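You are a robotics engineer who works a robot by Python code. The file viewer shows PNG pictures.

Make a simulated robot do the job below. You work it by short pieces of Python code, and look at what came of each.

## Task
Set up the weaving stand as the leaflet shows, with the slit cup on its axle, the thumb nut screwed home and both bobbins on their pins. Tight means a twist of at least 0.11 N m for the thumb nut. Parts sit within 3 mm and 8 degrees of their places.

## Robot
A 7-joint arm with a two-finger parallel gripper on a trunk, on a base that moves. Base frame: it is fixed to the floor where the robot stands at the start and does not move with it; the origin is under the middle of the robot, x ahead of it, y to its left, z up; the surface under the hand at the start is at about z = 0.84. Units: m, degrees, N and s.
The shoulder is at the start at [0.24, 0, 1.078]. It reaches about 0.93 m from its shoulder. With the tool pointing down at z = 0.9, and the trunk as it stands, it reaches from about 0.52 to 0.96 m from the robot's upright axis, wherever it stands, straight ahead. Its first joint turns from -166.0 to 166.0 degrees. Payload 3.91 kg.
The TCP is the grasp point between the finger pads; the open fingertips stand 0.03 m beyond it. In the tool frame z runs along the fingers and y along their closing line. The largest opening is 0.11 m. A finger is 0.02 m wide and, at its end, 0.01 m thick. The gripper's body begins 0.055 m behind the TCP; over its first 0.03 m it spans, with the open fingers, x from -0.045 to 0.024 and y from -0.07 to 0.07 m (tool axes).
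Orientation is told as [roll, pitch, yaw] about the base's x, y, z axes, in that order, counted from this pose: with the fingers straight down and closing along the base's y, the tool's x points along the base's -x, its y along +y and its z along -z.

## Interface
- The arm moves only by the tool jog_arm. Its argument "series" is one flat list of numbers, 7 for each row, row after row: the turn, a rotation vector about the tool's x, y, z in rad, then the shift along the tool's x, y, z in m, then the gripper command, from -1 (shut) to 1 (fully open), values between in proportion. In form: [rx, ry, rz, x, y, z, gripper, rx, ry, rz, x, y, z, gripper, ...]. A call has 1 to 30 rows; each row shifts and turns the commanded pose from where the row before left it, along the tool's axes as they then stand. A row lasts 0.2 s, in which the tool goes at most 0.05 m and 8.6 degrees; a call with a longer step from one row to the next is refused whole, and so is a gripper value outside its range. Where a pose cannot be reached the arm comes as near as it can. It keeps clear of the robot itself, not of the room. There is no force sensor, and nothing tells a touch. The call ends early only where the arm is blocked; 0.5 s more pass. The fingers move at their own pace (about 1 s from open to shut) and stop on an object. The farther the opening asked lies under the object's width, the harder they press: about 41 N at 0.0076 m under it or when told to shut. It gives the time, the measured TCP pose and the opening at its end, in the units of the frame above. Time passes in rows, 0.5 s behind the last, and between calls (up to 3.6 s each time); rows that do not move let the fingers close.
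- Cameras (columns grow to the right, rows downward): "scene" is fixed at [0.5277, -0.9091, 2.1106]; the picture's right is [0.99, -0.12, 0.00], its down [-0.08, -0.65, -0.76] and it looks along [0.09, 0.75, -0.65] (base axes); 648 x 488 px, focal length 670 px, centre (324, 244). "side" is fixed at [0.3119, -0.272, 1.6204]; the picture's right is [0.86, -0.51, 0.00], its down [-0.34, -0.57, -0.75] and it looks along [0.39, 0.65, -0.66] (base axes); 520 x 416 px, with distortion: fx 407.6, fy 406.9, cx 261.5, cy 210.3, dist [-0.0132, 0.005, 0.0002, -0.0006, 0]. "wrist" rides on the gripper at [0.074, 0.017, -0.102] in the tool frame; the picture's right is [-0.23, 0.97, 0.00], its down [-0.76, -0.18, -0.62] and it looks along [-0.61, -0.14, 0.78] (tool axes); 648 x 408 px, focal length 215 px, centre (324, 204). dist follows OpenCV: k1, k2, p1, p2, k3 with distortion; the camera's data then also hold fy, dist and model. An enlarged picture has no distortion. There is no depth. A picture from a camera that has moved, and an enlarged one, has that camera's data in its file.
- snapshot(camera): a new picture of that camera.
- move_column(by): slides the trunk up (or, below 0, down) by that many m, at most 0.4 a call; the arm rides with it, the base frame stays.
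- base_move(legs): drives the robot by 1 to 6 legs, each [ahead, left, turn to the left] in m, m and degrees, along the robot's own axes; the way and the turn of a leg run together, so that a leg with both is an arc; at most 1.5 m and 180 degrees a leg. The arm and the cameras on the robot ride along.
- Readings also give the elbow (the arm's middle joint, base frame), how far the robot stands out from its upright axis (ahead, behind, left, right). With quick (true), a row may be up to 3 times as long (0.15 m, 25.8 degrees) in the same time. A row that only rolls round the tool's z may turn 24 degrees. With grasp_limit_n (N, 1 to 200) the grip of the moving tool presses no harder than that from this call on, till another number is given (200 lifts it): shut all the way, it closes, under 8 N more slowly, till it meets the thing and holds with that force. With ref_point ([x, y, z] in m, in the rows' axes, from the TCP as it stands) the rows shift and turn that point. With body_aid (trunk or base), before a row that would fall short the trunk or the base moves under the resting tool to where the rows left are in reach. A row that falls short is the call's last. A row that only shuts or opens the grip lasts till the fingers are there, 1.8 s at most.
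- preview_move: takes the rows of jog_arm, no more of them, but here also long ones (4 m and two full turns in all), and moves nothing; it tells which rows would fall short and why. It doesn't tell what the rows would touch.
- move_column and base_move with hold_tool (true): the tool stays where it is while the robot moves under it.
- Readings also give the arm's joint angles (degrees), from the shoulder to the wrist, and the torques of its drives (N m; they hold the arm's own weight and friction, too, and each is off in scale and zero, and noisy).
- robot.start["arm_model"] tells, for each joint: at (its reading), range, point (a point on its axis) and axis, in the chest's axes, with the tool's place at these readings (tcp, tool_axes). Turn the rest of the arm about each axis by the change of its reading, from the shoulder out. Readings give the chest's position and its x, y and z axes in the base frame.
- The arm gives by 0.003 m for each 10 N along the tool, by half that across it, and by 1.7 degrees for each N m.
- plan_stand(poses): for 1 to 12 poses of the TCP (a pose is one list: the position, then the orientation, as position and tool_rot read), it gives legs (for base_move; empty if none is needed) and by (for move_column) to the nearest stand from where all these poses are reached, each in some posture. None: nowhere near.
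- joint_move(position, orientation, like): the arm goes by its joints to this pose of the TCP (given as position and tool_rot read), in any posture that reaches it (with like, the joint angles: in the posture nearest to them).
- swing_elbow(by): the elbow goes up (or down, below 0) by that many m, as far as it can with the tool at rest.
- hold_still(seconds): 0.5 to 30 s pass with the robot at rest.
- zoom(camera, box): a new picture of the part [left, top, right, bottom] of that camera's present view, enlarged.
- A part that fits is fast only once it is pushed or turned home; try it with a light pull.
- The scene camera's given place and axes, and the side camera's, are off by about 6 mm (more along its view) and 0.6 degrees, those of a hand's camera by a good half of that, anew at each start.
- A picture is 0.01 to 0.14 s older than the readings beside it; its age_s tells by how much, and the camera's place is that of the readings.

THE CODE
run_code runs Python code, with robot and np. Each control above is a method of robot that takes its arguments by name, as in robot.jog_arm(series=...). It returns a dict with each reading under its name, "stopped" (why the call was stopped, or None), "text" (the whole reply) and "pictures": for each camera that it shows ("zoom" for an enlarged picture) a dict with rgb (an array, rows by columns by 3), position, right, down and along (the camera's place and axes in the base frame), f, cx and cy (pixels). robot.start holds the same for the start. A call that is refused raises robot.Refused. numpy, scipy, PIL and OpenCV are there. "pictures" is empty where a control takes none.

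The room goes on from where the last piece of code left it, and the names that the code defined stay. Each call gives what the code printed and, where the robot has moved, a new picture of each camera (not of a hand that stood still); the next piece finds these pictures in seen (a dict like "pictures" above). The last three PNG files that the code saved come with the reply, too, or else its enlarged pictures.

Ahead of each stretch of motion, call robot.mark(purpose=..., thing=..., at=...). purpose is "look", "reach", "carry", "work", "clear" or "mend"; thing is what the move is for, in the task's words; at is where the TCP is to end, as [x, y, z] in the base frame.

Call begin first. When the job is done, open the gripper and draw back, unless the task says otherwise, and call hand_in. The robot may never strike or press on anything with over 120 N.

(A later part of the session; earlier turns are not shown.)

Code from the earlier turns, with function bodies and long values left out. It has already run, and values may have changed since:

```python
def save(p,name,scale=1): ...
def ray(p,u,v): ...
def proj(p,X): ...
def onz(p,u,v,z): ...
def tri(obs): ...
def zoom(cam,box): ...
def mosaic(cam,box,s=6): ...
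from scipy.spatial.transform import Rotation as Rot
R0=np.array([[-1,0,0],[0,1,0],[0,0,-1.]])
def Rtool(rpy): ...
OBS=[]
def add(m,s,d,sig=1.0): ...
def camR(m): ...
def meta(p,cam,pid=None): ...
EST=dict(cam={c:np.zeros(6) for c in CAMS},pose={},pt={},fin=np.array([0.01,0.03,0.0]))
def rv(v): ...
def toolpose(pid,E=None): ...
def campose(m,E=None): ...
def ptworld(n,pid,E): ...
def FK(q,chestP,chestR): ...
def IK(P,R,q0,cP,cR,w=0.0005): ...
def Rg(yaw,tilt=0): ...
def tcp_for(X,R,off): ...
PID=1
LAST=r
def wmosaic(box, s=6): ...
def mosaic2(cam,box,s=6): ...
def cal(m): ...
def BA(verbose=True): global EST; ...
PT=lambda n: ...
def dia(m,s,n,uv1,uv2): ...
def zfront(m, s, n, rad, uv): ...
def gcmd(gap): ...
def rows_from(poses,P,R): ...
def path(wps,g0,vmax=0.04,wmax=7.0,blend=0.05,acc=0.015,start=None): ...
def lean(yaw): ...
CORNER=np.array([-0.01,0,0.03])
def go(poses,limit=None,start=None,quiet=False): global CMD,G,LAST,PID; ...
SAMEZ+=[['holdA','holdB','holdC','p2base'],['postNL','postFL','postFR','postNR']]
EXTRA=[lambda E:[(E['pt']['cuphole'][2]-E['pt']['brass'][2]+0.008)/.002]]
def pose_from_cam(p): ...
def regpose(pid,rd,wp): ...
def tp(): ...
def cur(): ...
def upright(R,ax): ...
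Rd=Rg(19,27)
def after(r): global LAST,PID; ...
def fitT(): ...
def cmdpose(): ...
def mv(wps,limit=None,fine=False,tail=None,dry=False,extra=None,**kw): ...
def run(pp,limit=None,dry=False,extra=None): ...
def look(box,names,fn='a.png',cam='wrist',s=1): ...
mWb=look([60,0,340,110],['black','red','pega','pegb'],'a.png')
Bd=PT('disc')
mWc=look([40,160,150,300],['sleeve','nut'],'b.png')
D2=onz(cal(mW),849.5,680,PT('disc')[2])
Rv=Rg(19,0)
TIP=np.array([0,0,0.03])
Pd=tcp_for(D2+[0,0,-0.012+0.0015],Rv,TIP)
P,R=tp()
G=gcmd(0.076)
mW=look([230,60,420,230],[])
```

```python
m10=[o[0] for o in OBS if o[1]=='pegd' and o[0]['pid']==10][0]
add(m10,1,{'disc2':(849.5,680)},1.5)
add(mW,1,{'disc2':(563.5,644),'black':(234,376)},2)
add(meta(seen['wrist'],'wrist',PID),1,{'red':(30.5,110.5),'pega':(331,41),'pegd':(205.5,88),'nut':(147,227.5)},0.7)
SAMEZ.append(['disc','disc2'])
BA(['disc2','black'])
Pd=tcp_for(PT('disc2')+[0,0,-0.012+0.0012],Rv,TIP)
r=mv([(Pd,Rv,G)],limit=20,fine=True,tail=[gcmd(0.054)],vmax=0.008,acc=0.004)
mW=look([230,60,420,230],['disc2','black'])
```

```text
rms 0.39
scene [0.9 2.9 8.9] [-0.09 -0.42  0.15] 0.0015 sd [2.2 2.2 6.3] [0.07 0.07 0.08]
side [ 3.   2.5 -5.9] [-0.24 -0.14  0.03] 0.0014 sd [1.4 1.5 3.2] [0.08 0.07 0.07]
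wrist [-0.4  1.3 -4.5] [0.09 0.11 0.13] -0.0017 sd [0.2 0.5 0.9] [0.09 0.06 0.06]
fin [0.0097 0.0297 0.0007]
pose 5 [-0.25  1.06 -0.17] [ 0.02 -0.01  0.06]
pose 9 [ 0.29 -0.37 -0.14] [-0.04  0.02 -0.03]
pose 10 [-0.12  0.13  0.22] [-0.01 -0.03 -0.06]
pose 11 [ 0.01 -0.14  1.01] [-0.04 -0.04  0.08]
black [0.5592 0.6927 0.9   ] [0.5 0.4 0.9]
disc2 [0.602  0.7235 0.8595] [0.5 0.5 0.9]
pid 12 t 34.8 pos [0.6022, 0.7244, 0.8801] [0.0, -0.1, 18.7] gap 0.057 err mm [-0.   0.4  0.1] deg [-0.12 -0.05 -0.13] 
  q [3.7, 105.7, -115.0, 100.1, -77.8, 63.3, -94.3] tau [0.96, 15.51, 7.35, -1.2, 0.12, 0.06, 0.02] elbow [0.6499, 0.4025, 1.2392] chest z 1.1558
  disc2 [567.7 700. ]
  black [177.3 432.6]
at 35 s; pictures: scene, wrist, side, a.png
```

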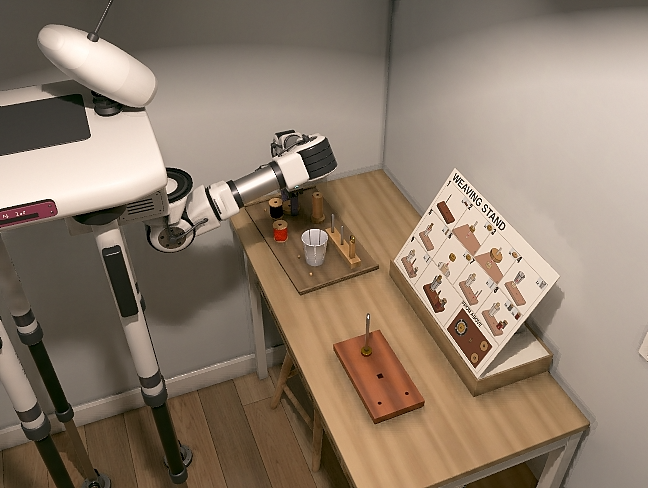

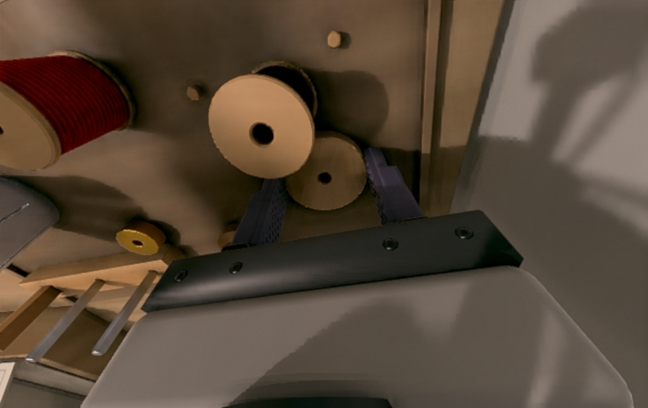

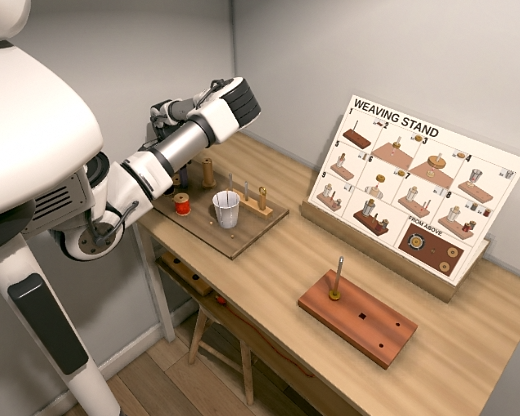

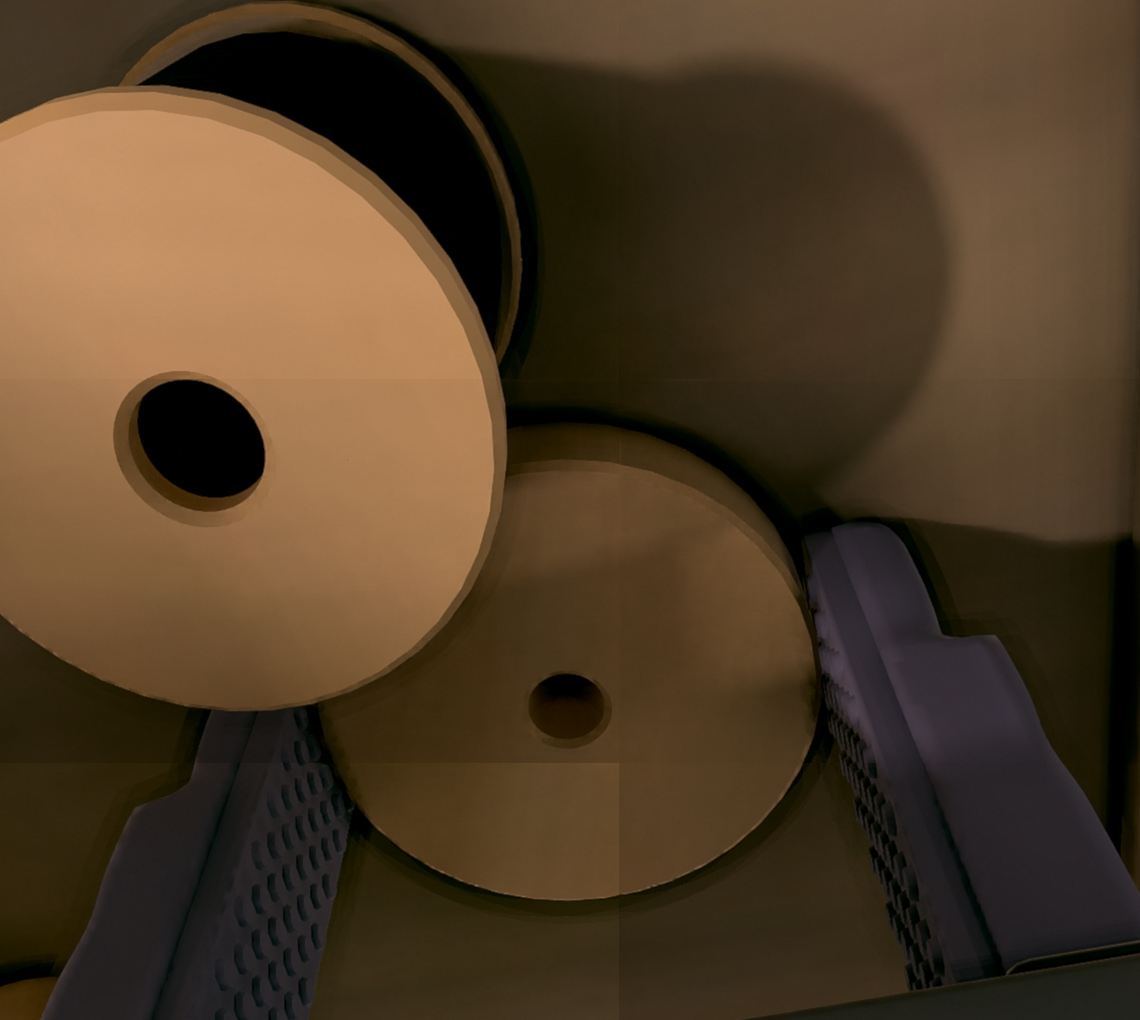

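```python
add(mW,1,{'black':(193,448)},2)
add(meta(seen['wrist'],'wrist',PID),1,{'pega':(334,38.5),'pegd':(192,93),'nut':(137.5,242)},0.7)
BA(False)
P,R=tp(); top=onz(cal(mW),569,709.5,PT('disc2')[2]); print((top-PT('disc2')).round(4))
Ttop=R.T@(top-P); Tax=R.T@np.array([0,0,1.]); Tbot=Ttop-0.012*Tax; print(Ttop.round(4),Tax.round(4))
Rp=upright(Rg(-5,0),Tax); Ph=tcp_for(PT('axtop')+[0,0,0.010],Rp,Tbot)
robot.mark(purpose='carry',thing='wooden disc',at=[float(x) for x in tcp_for(PT('axbase')+[0,0,0.011],Rp,Tbot)])
r=mv([(P+[0.004,0.003,0.03],R,G,0.015),(P+[0.006,0.003,0.19],R,G),(Ph+[0,0,0.035],Rp,G),(Ph,Rp,G,0.015)],blend=[0.01,0.07,0.03],acc=0.012)
mW=look([200,20,440,225],['cNL','cNR','cFL','hn','sq1'])
mS=look([335,280,405,360],['axtop'],'b.png','scene',2)
```

```text
rms 0.4
[ 0.0003 -0.0006  0.    ]
[-0.0002  0.0002  0.0193] [-0.0034 -0.0027 -1.    ]
pid 13 t 40.4 pos [0.7393, 0.1194, 1.0393] [-0.3, -0.3, -4.9] gap 0.0569 err mm [ 1.4 -0.7 -1. ] deg [-0.35 -0.07 -0.02] 
  q [92.9, 97.7, -82.4, 109.3, -80.6, 94.5, -143.3] tau [1.06, 13.03, 8.07, -0.59, -0.05, 0.04, 0.01] elbow [0.4138, -0.0408, 1.2108] chest z 1.156
  cNL [817.5  28.2]
  cNR [-33.3 756.9]
  cFL [1118.6  643.7]
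  hn [158.  776.1]
  sq1 [478.4 700.5]
  axtop [399.  411.3]
at 40 s; pictures: scene, wrist, side, a.png, b.png
```

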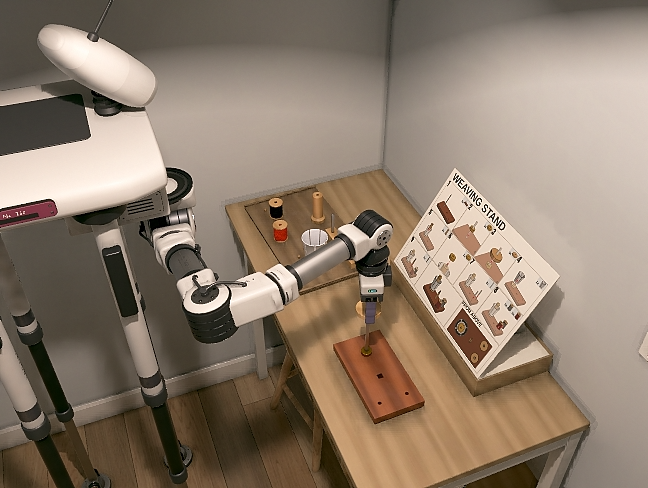

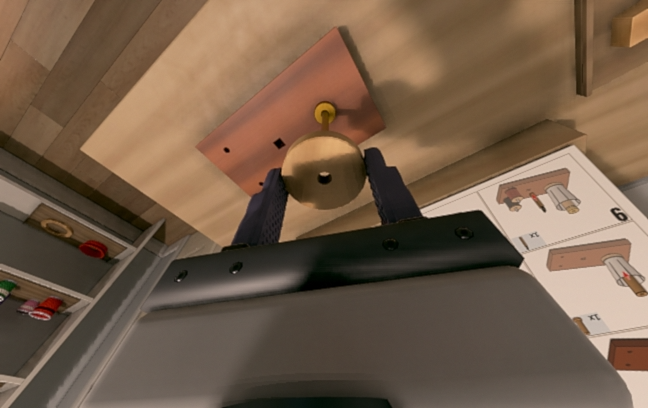

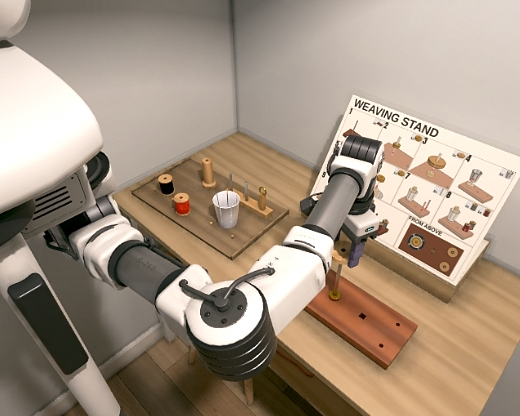

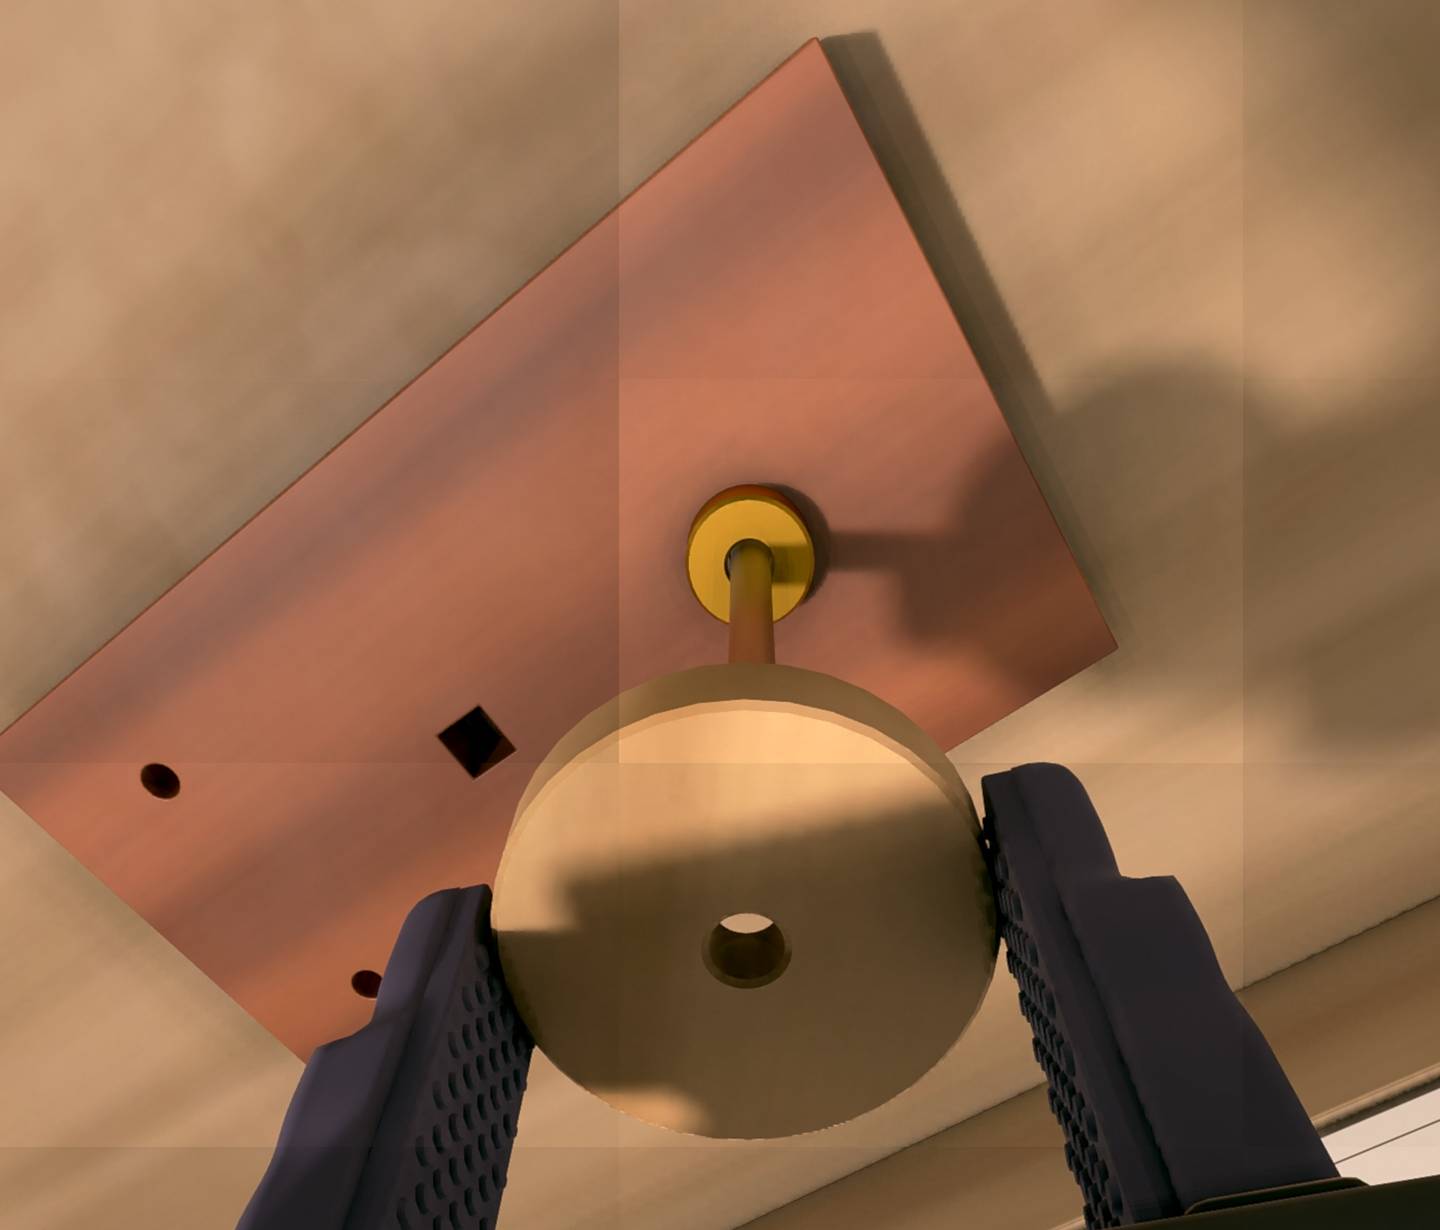

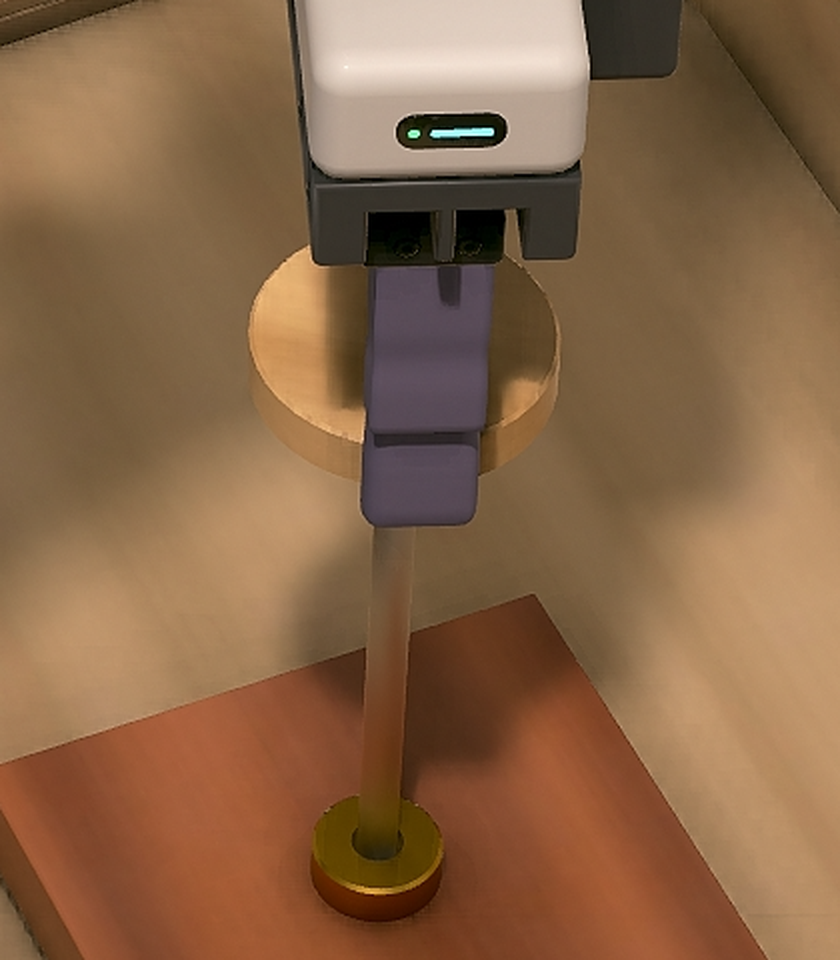

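```python
add(mW,1,{'cNL':(817,37),'cFL':(1119,648),'hn':(160,781),'sq1':(479,705),'sq2':(516,747),'sq3':(475,779),'sq4':(436,736),'hf':(367,984),'Tdisc':(746.5,950)},1.3)
add(mS,2,{'Tdisc':(405,340)},1.0)
EST['pt']['Tdisc']=Ttop.copy(); Ttop0=Ttop.copy()
EXTRA.append(lambda E,z=Ttop0[2]:[(E['pt']['Tdisc'][2]-z)/.0006])
BA(['Tdisc','axtop'])
Tbot=PT('Tdisc')-0.012*Tax
P,R=tp(); print('bottom - axle top',((P+R@Tbot-PT('axtop'))*1000).round(2),'axis',(R@Tax).round(4))
```

```text
rms 0.42
scene [1.6 2.3 7.9] [-0.1  -0.43  0.17] 0.0015 sd [2.1 2.1 6.3] [0.07 0.07 0.08]
side [ 3.2  2.2 -6.3] [-0.23 -0.14  0.03] 0.0013 sd [1.4 1.5 3.2] [0.08 0.07 0.07]
wrist [-0.5  1.5 -5.1] [0.08 0.12 0.13] -0.0012 sd [0.2 0.4 0.7] [0.09 0.06 0.06]
fin [0.0097 0.0294 0.0007]
pose 10 [-0.06  0.23  0.22] [-0.01 -0.02 -0.07]
pose 11 [0.33 0.1  1.03] [-0.05 -0.03  0.06]
pose 12 [-0.49 -0.69 -0.18] [-0.01 -0.05  0.05]
pose 13 [-0.77  0.06 -0.08] [ 0.03 -0.   -0.02]
Tdisc [-0.0003 -0.0002  0.0193] [0.4 0.2 0.5]
axtop [0.739  0.1203 0.9981] [0.5 0.4 0.7]
bottom - axle top [ 0.48 -1.19  8.63] axis [-0.0014  0.0056  1.    ]
at 40 s; pictures: none, as the robot has not moved
```

```python
Ru=upright(R,Tax); Pa=tcp_for(PT('axtop')+[0,0,0.004],Ru,Tbot)
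r=mv([(Pa,Ru,G,0.004),(Pa-[0,0,0.017],Ru,G,0.004)],fine=True,blend=0.001,acc=0.002)
mW=look([180,10,440,225],['cNL','cNR','cFL','hn','sq1','axtop','Tdisc'])
```

```text
pid 14 t 41.9 pos [0.738, 0.1206, 1.0202] [0.2, -0.8, -5.0] gap 0.0569 err mm [-0.1 -0.3  1.7] deg [-0.23 -0.61 -0.18] 
  q [93.3, 96.1, -84.1, 110.5, -82.6, 92.7, -142.9] tau [0.71, 11.92, 6.42, 1.87, 1.37, 0.73, 0.03] elbow [0.4142, -0.0399, 1.2] chest z 1.1559
  cNL [926.4  98.1]
  cNR [ 35.2 865.2]
  cFL [1246.9  740.9]
  hn [237.9 883.6]
  sq1 [573.9 803.6]
  axtop [ 864.5 1005.3]
  Tdisc [ 866.3 1009.7]
at 42 s; pictures: scene, wrist, side, a.png
```

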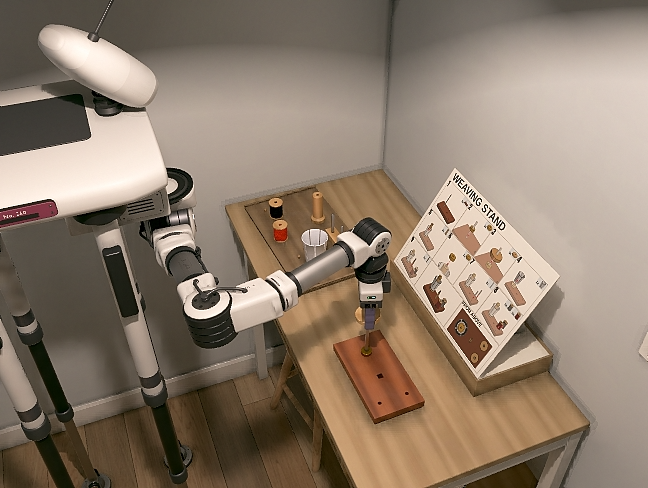

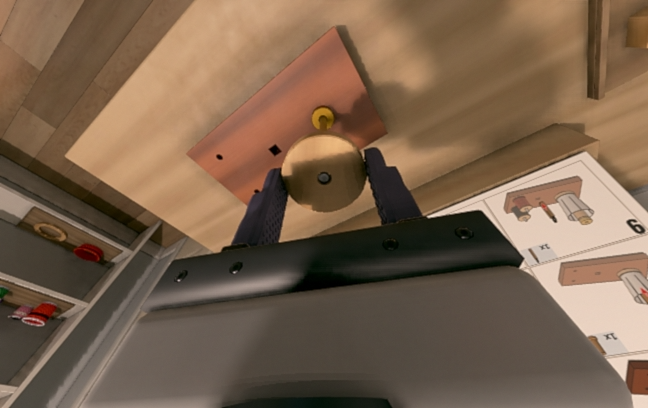

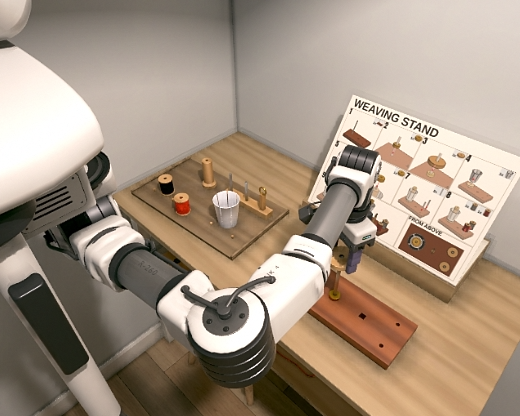

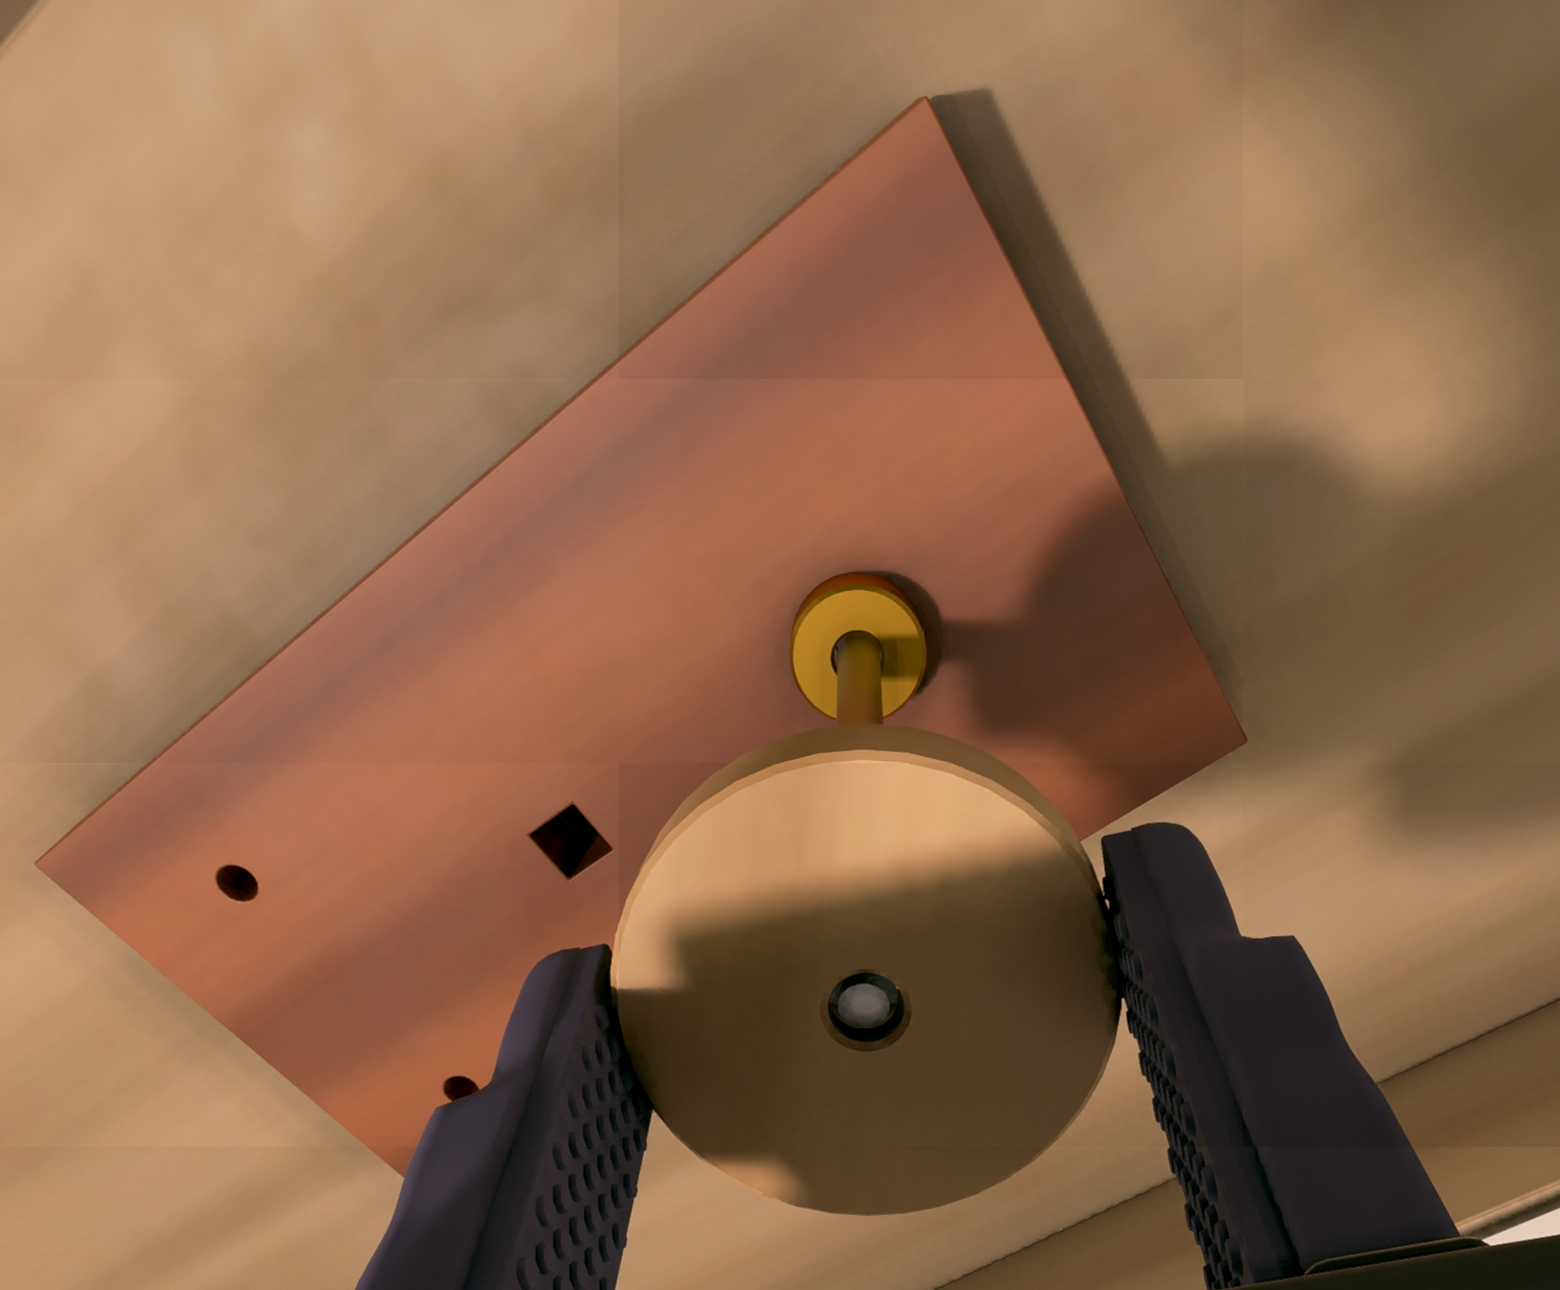

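```python
def jac(rd):
    q=np.array(rd['joint angles']); cP=np.array(rd['chest position']); cR=np.array(rd['chest axes']).T
    p,R,_=FK(q,cP,cR); J=np.zeros((6,7))
    for i in range(7):
        d=np.zeros(7); d[i]=0.01; p2,R2,_=FK(q+d,cP,cR); J[:3,i]=(p2-p)/np.radians(.01); J[3:,i]=Rot.from_matrix(R2@R.T).as_rotvec()/np.radians(.01)
    return J
def force(rd,tau0):
    J=jac(rd); dt=np.array(rd['joint torques'])-np.array(tau0); w=1/np.array([.5,.6,.6,.6,.15,.12,.08])
    A=-(J[:3]+np.cross(J[3:].T,np.array([0,0,-.025])).T).T
    F=np.linalg.lstsq(A*w[:,None],dt*w,rcond=None)[0]; return F.round(1),(dt-A@F).round(2)
print(force(LAST,[1.06,13.03,8.07,-0.59,-0.05,0.04,0.01]))
add(mW,1,{'cNL':(926,96),'cNR':(34,863),'cFL':(1247,741),'hn':(237,883),'sq1':(573,803),'sq2':(612,848),'sq3':(570,879),'sq4':(529,835),'axtop':(865,1003)},1.3)
BA(['axtop'])
P,R=tp(); print('actual - cmd',((P-cmdpose()[0])*1000).round(2)); print('top-axle top',((P+R@PT('Tdisc')-PT('axtop'))*1000).round(2))
mS=look([345,290,395,340],['axtop'],'b.png','scene',3)
mD=look([315,235,375,300],['axtop'],'c.png','side',3)
```

```text
(array([ 5.9, -3.6,  2. ]), array([ 0.13,  0.18, -0.1 ,  0.25, -0.  , -0.02,  0.02]))
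rms 0.42
scene [1.5 2.2 8.1] [-0.1  -0.43  0.18] 0.0015 sd [2.  2.1 6.3] [0.07 0.07 0.08]
side [ 3.2  2.2 -6.3] [-0.23 -0.14  0.03] 0.0013 sd [1.4 1.5 3.2] [0.08 0.07 0.07]
wrist [-0.5  1.6 -5. ] [0.09 0.12 0.13] -0.0013 sd [0.2 0.4 0.7] [0.08 0.06 0.05]
fin [0.0097 0.0294 0.0007]
pose 11 [0.33 0.09 1.04] [-0.05 -0.03  0.06]
pose 12 [-0.5  -0.69 -0.17] [-0.01 -0.05  0.05]
pose 13 [-0.81  0.04 -0.05] [ 0.04 -0.   -0.01]
pose 14 [ 0.21 -0.09 -0.03] [0.02 0.02 0.03]
axtop [0.739  0.1203 0.998 ] [0.4 0.4 0.7]
actual - cmd [ 0.23 -0.37  1.13]
top-axle top [-0.03  0.18  1.51]
  axtop [418.  437.4]
  axtop [481.  403.4]
at 42 s; pictures: b.png, c.png
```

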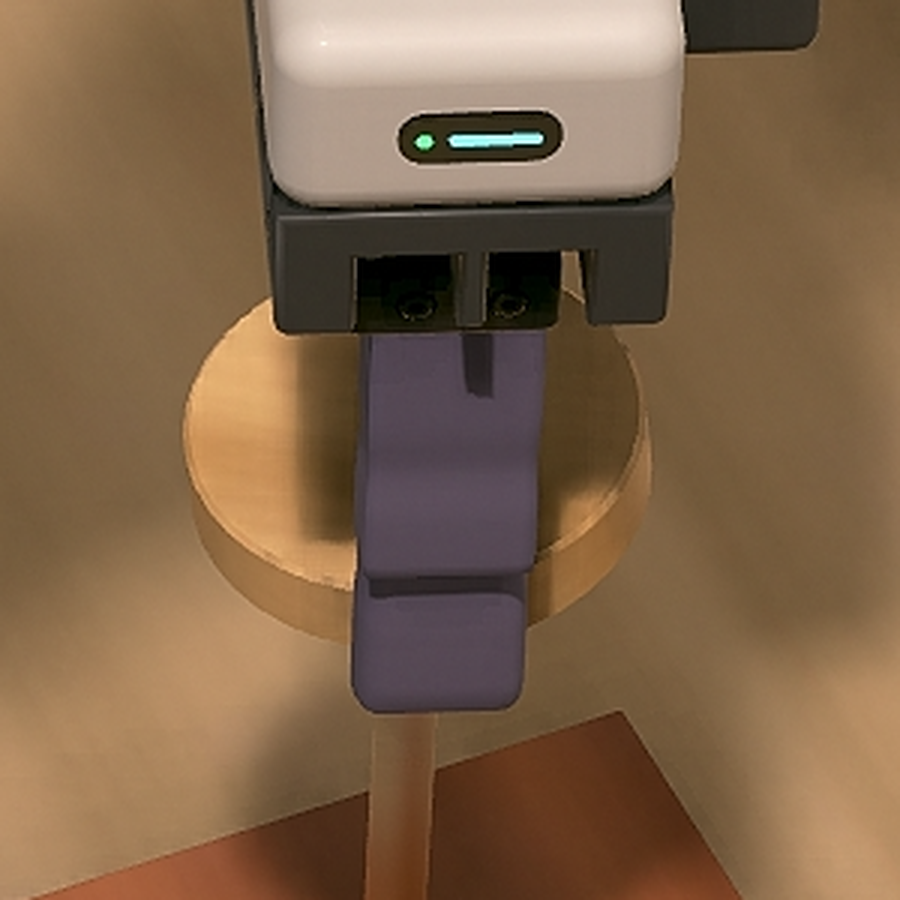

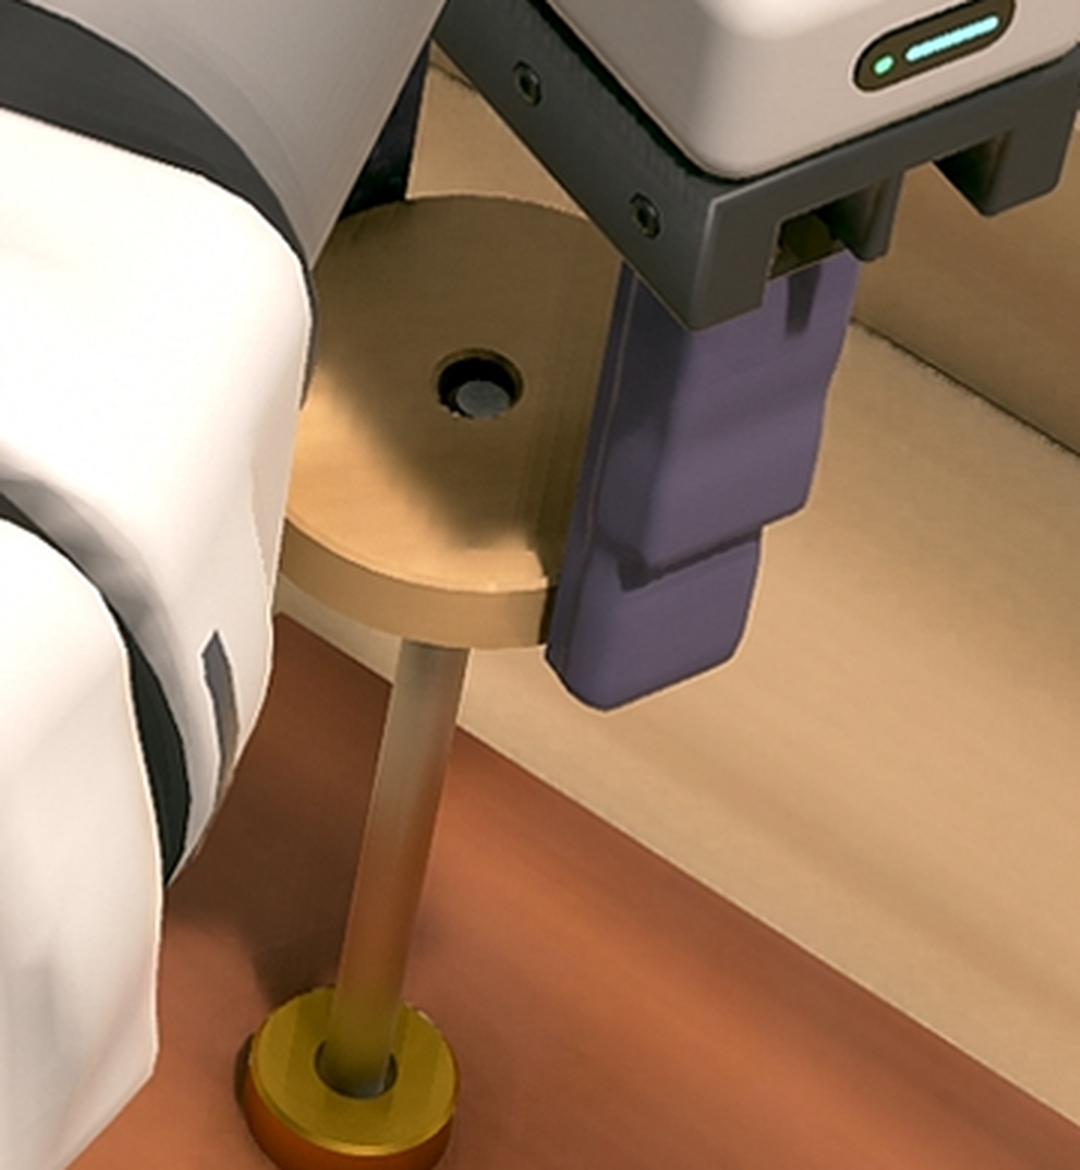

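```python
Pc,Rc=cmdpose(); PIV=np.array([-0.0003,0,0.0247]); X0=Pc+Rc@PIV+[0.0009,-0.0005,0]
P,R=tp(); zend=X0[2]-((P+R@PIV)[2]-0.0011-(PT('axbase')[2]+0.010+0.0066+0.003))
print(X0,zend,X0[2]-zend)
ax=Rc[:,1]
def leanpose(z,a):
    Rn=rv(ax*np.radians(a))@Rc; return (np.array([X0[0],X0[1],z])-Rn@PIV,Rn,G)
pp=[leanpose(X0[2],2),leanpose(X0[2]-0.002,5)]
for d,a in [(0.007,8),(0.014,11),(0.022,14),(0.031,17),(0.040,20),(0.049,23),(0.056,25),(0.06,25)]: pp.append(leanpose(X0[2]-d,a))
print(Rot.from_matrix(pp[-1][1]@R0.T).as_euler('xyz',degrees=True))
r=run(pp,limit=8)
print(force(LAST,[0.7,16,7.8,-1.9,0.25,0.42,-0.06]))
mW=look([250,110,400,240],['axtop','Tdisc'])
```

```text
[0.73955691 0.12060815 0.99303274] 0.884894248665553 0.10813849451372493
[ 0.15921356 24.83501742 -4.92157712]
pid 15 t 44.2 pos [0.7479, 0.1196, 0.956] [0.1, 24.8, -5.2] gap 0.0575 err mm [-0.1 -0.6  0.3] deg [-0.13  0.09 -0.14] 
  q [79.0, 95.9, -98.2, 90.1, -71.5, 103.4, -149.6] tau [-0.66, 15.38, 7.53, 0.32, 0.77, 0.07, -0.03] elbow [0.497, -0.0064, 1.1903] chest z 1.157
(array([ 0.4, -3.1,  1.3]), array([-0.07,  0.52, -0.2 ,  1.28, -0.08, -0.02,  0.06]))
  axtop [368.8 480.8]
  Tdisc [446.3 409.7]
at 44 s; pictures: scene, wrist, side, a.png
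```

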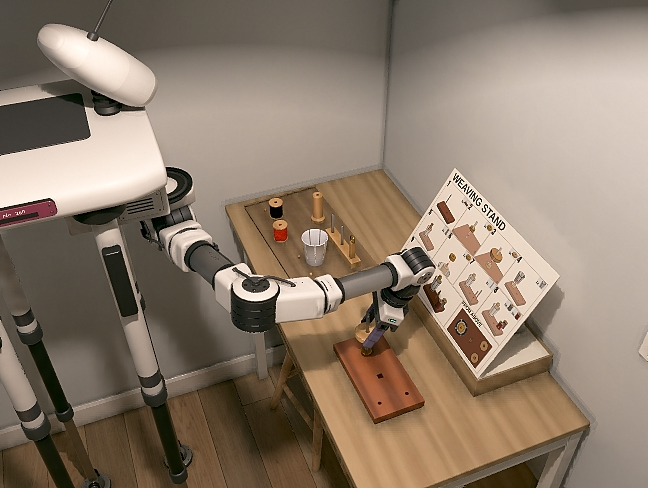

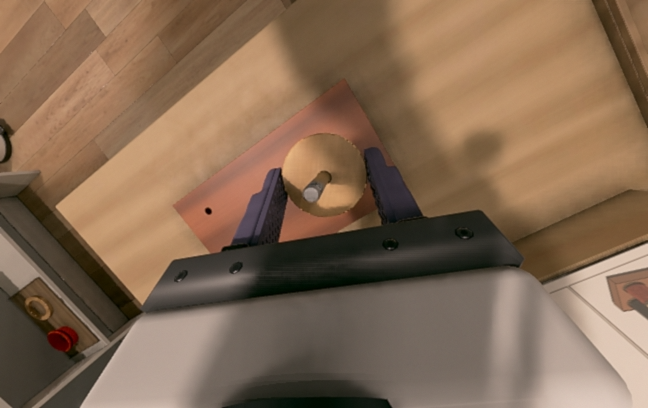

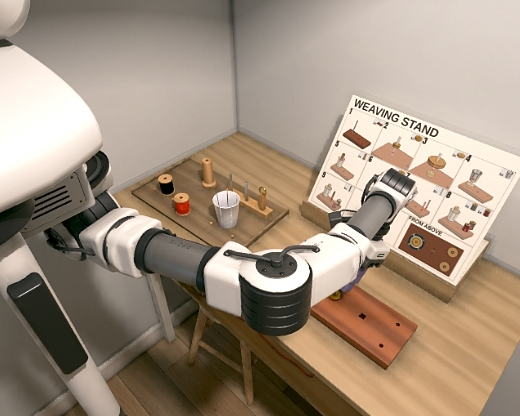

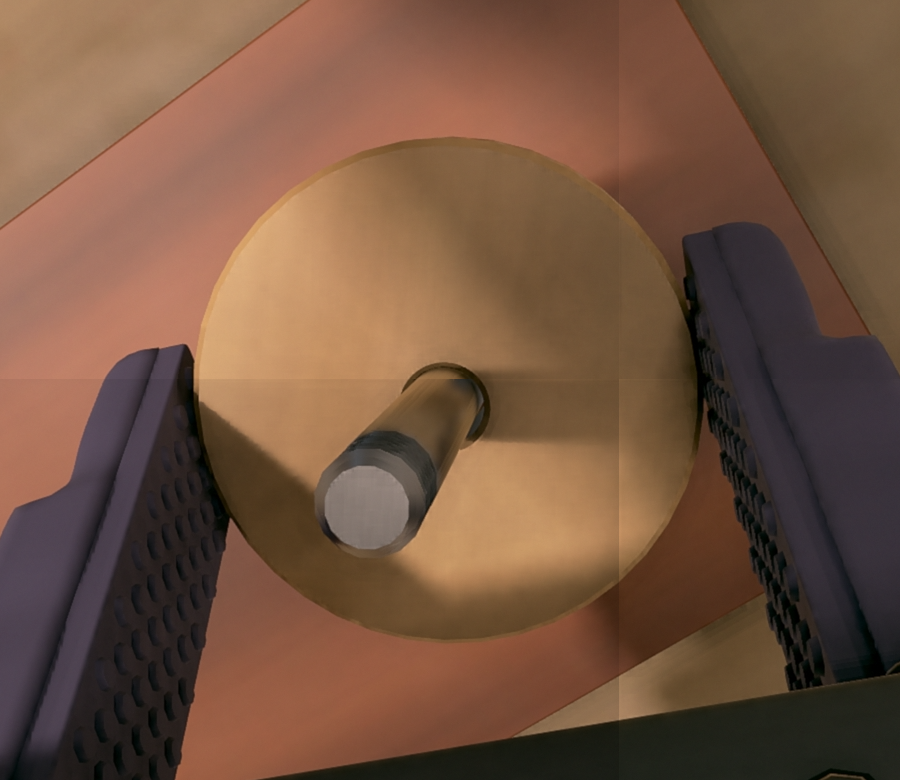

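```python
mW=look([165,70,405,230],['cNL','cNR','hn','axtop'])
mS=look([320,295,440,435],['cNL','cNR','cFR','hn','hf','axtop'],'b.png','scene',1.5)
```

```text
cNL [1078.4   36.8]
  cNR [ 40.5 804.8]
  hn [257.5 837.9]
  axtop [878.8 720.8]
  cNL [121.  443.4]
  cNR [ 492.7 1113.9]
  cFR [943.2 950.3]
  hn [536.6 973.1]
  hf [781.  885.6]
  axtop [434.  173.7]
at 44 s; pictures: a.png, b.png
```

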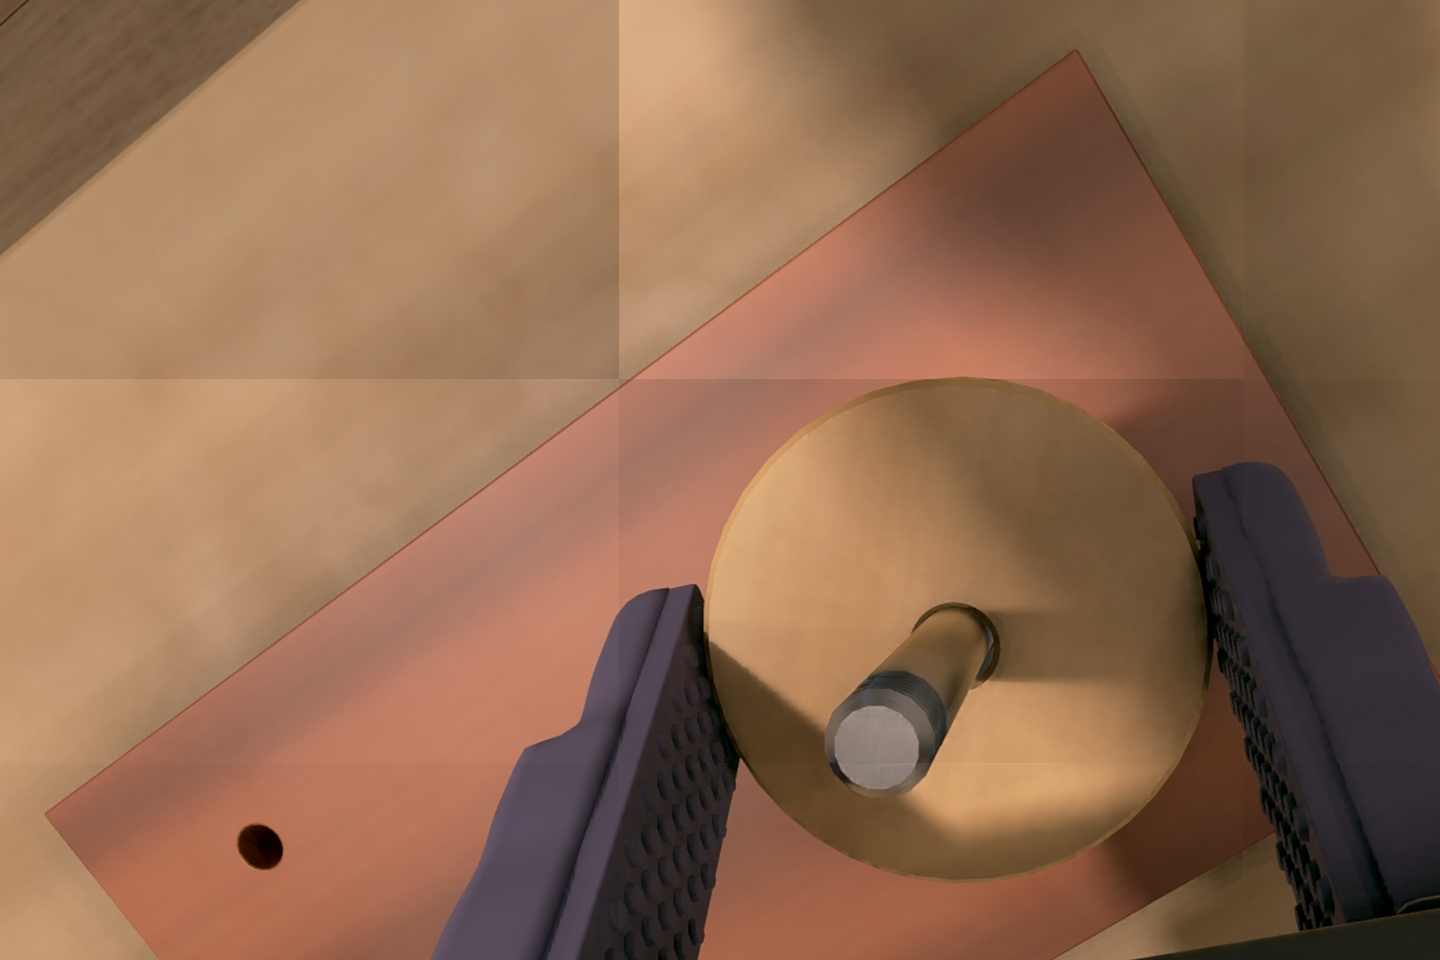

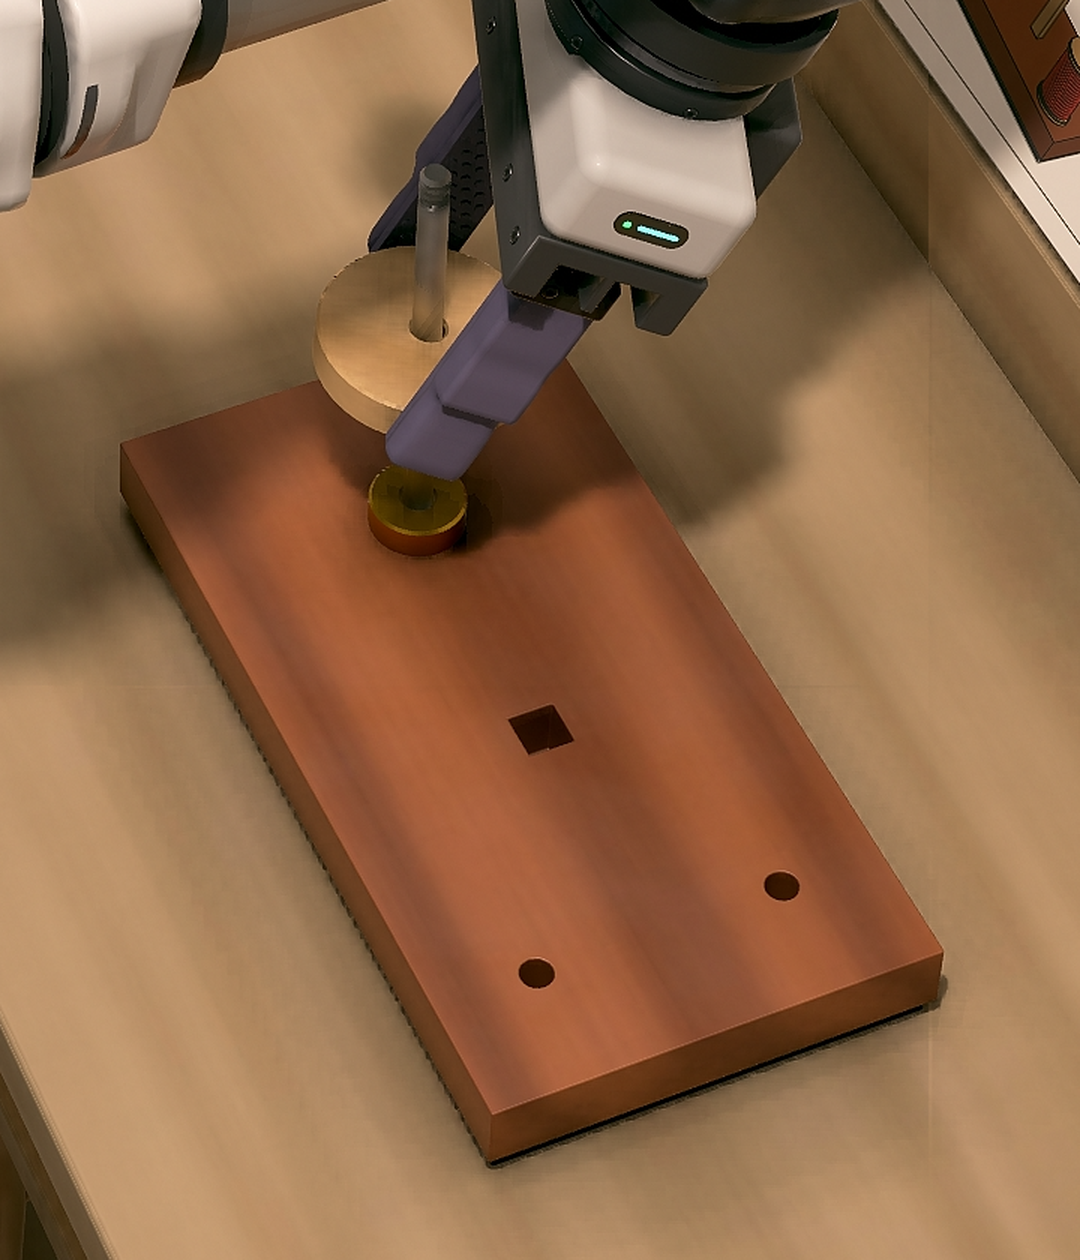

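```python
add(mW,1,{'cNL':(1077,49),'cNR':(45,814),'hn':(260,847),'axtop':(876,747)},1.3)
add(mS,1.5,{'cNL':(121,444)},1)
SIGP=0.0009
BA(['axtop'])
P,R=tp(); print('actual - cmd',((P-cmdpose()[0])*1000).round(2),'pivot - axle',((P+R@PIV-PT('axbase'))*1000).round(1))
dz=(P+R@PIV)[2]-(PT('axbase')[2]+0.010+0.0066+0.0025)
r=mv([(P+[0,-0.0004,-dz],R,G)],fine=True,vmax=0.012,acc=0.003)
print(force(LAST,[0.7,16,7.8,-1.9,0.25,0.42,-0.06]))
mS=look([340,310,400,370],['axbase'],'b.png','scene',2.5)
```

```text
rms 0.42
scene [1.7 2.2 7.3] [-0.1  -0.44  0.16] 0.0016 sd [2.1 2.  6.2] [0.07 0.07 0.08]
side [ 3.3  2.3 -6.3] [-0.23 -0.14  0.02] 0.0011 sd [1.4 1.5 3.2] [0.08 0.08 0.07]
wrist [-0.5  1.4 -5. ] [0.07 0.12 0.12] -0.0012 sd [0.2 0.4 0.7] [0.08 0.06 0.05]
fin [0.0097 0.0295 0.0007]
pose 12 [-0.5  -0.72 -0.2 ] [-0.01 -0.05  0.06]
pose 13 [-0.68 -0.02 -0.07] [ 0.04 -0.01 -0.  ]
pose 14 [ 0.39 -0.19 -0.04] [0.03 0.03 0.05]
pose 15 [-1.42  0.59  0.12] [-0.09 -0.03 -0.06]
axtop [0.7392 0.1202 0.9979] [0.4 0.4 0.7]
actual - cmd [-1.19  0.01  0.27] pivot - axle [-1.2  0.3 68.3]
pid 16 t 46.1 pos [0.7479, 0.1195, 0.9054] [0.2, 24.8, -5.1] gap 0.0575 err mm [-0.4 -0.7 -0.8] deg [-0.1  -0.09 -0.14] 
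  q [78.4, 92.0, -101.6, 89.3, -75.4, 99.9, -150.3] tau [0.4, 15.88, 7.82, -0.04, 0.38, 0.49, -0.11] elbow [0.4994, -0.0071, 1.1617] chest z 1.157
(array([ 0.8, -0.9, -0. ]), array([-0.04,  0.2 ,  0.09,  1.46, -0.13,  0.  , -0.04]))
  axbase [393.8 641.9]
at 46 s; pictures: scene, wrist, side, b.png
```

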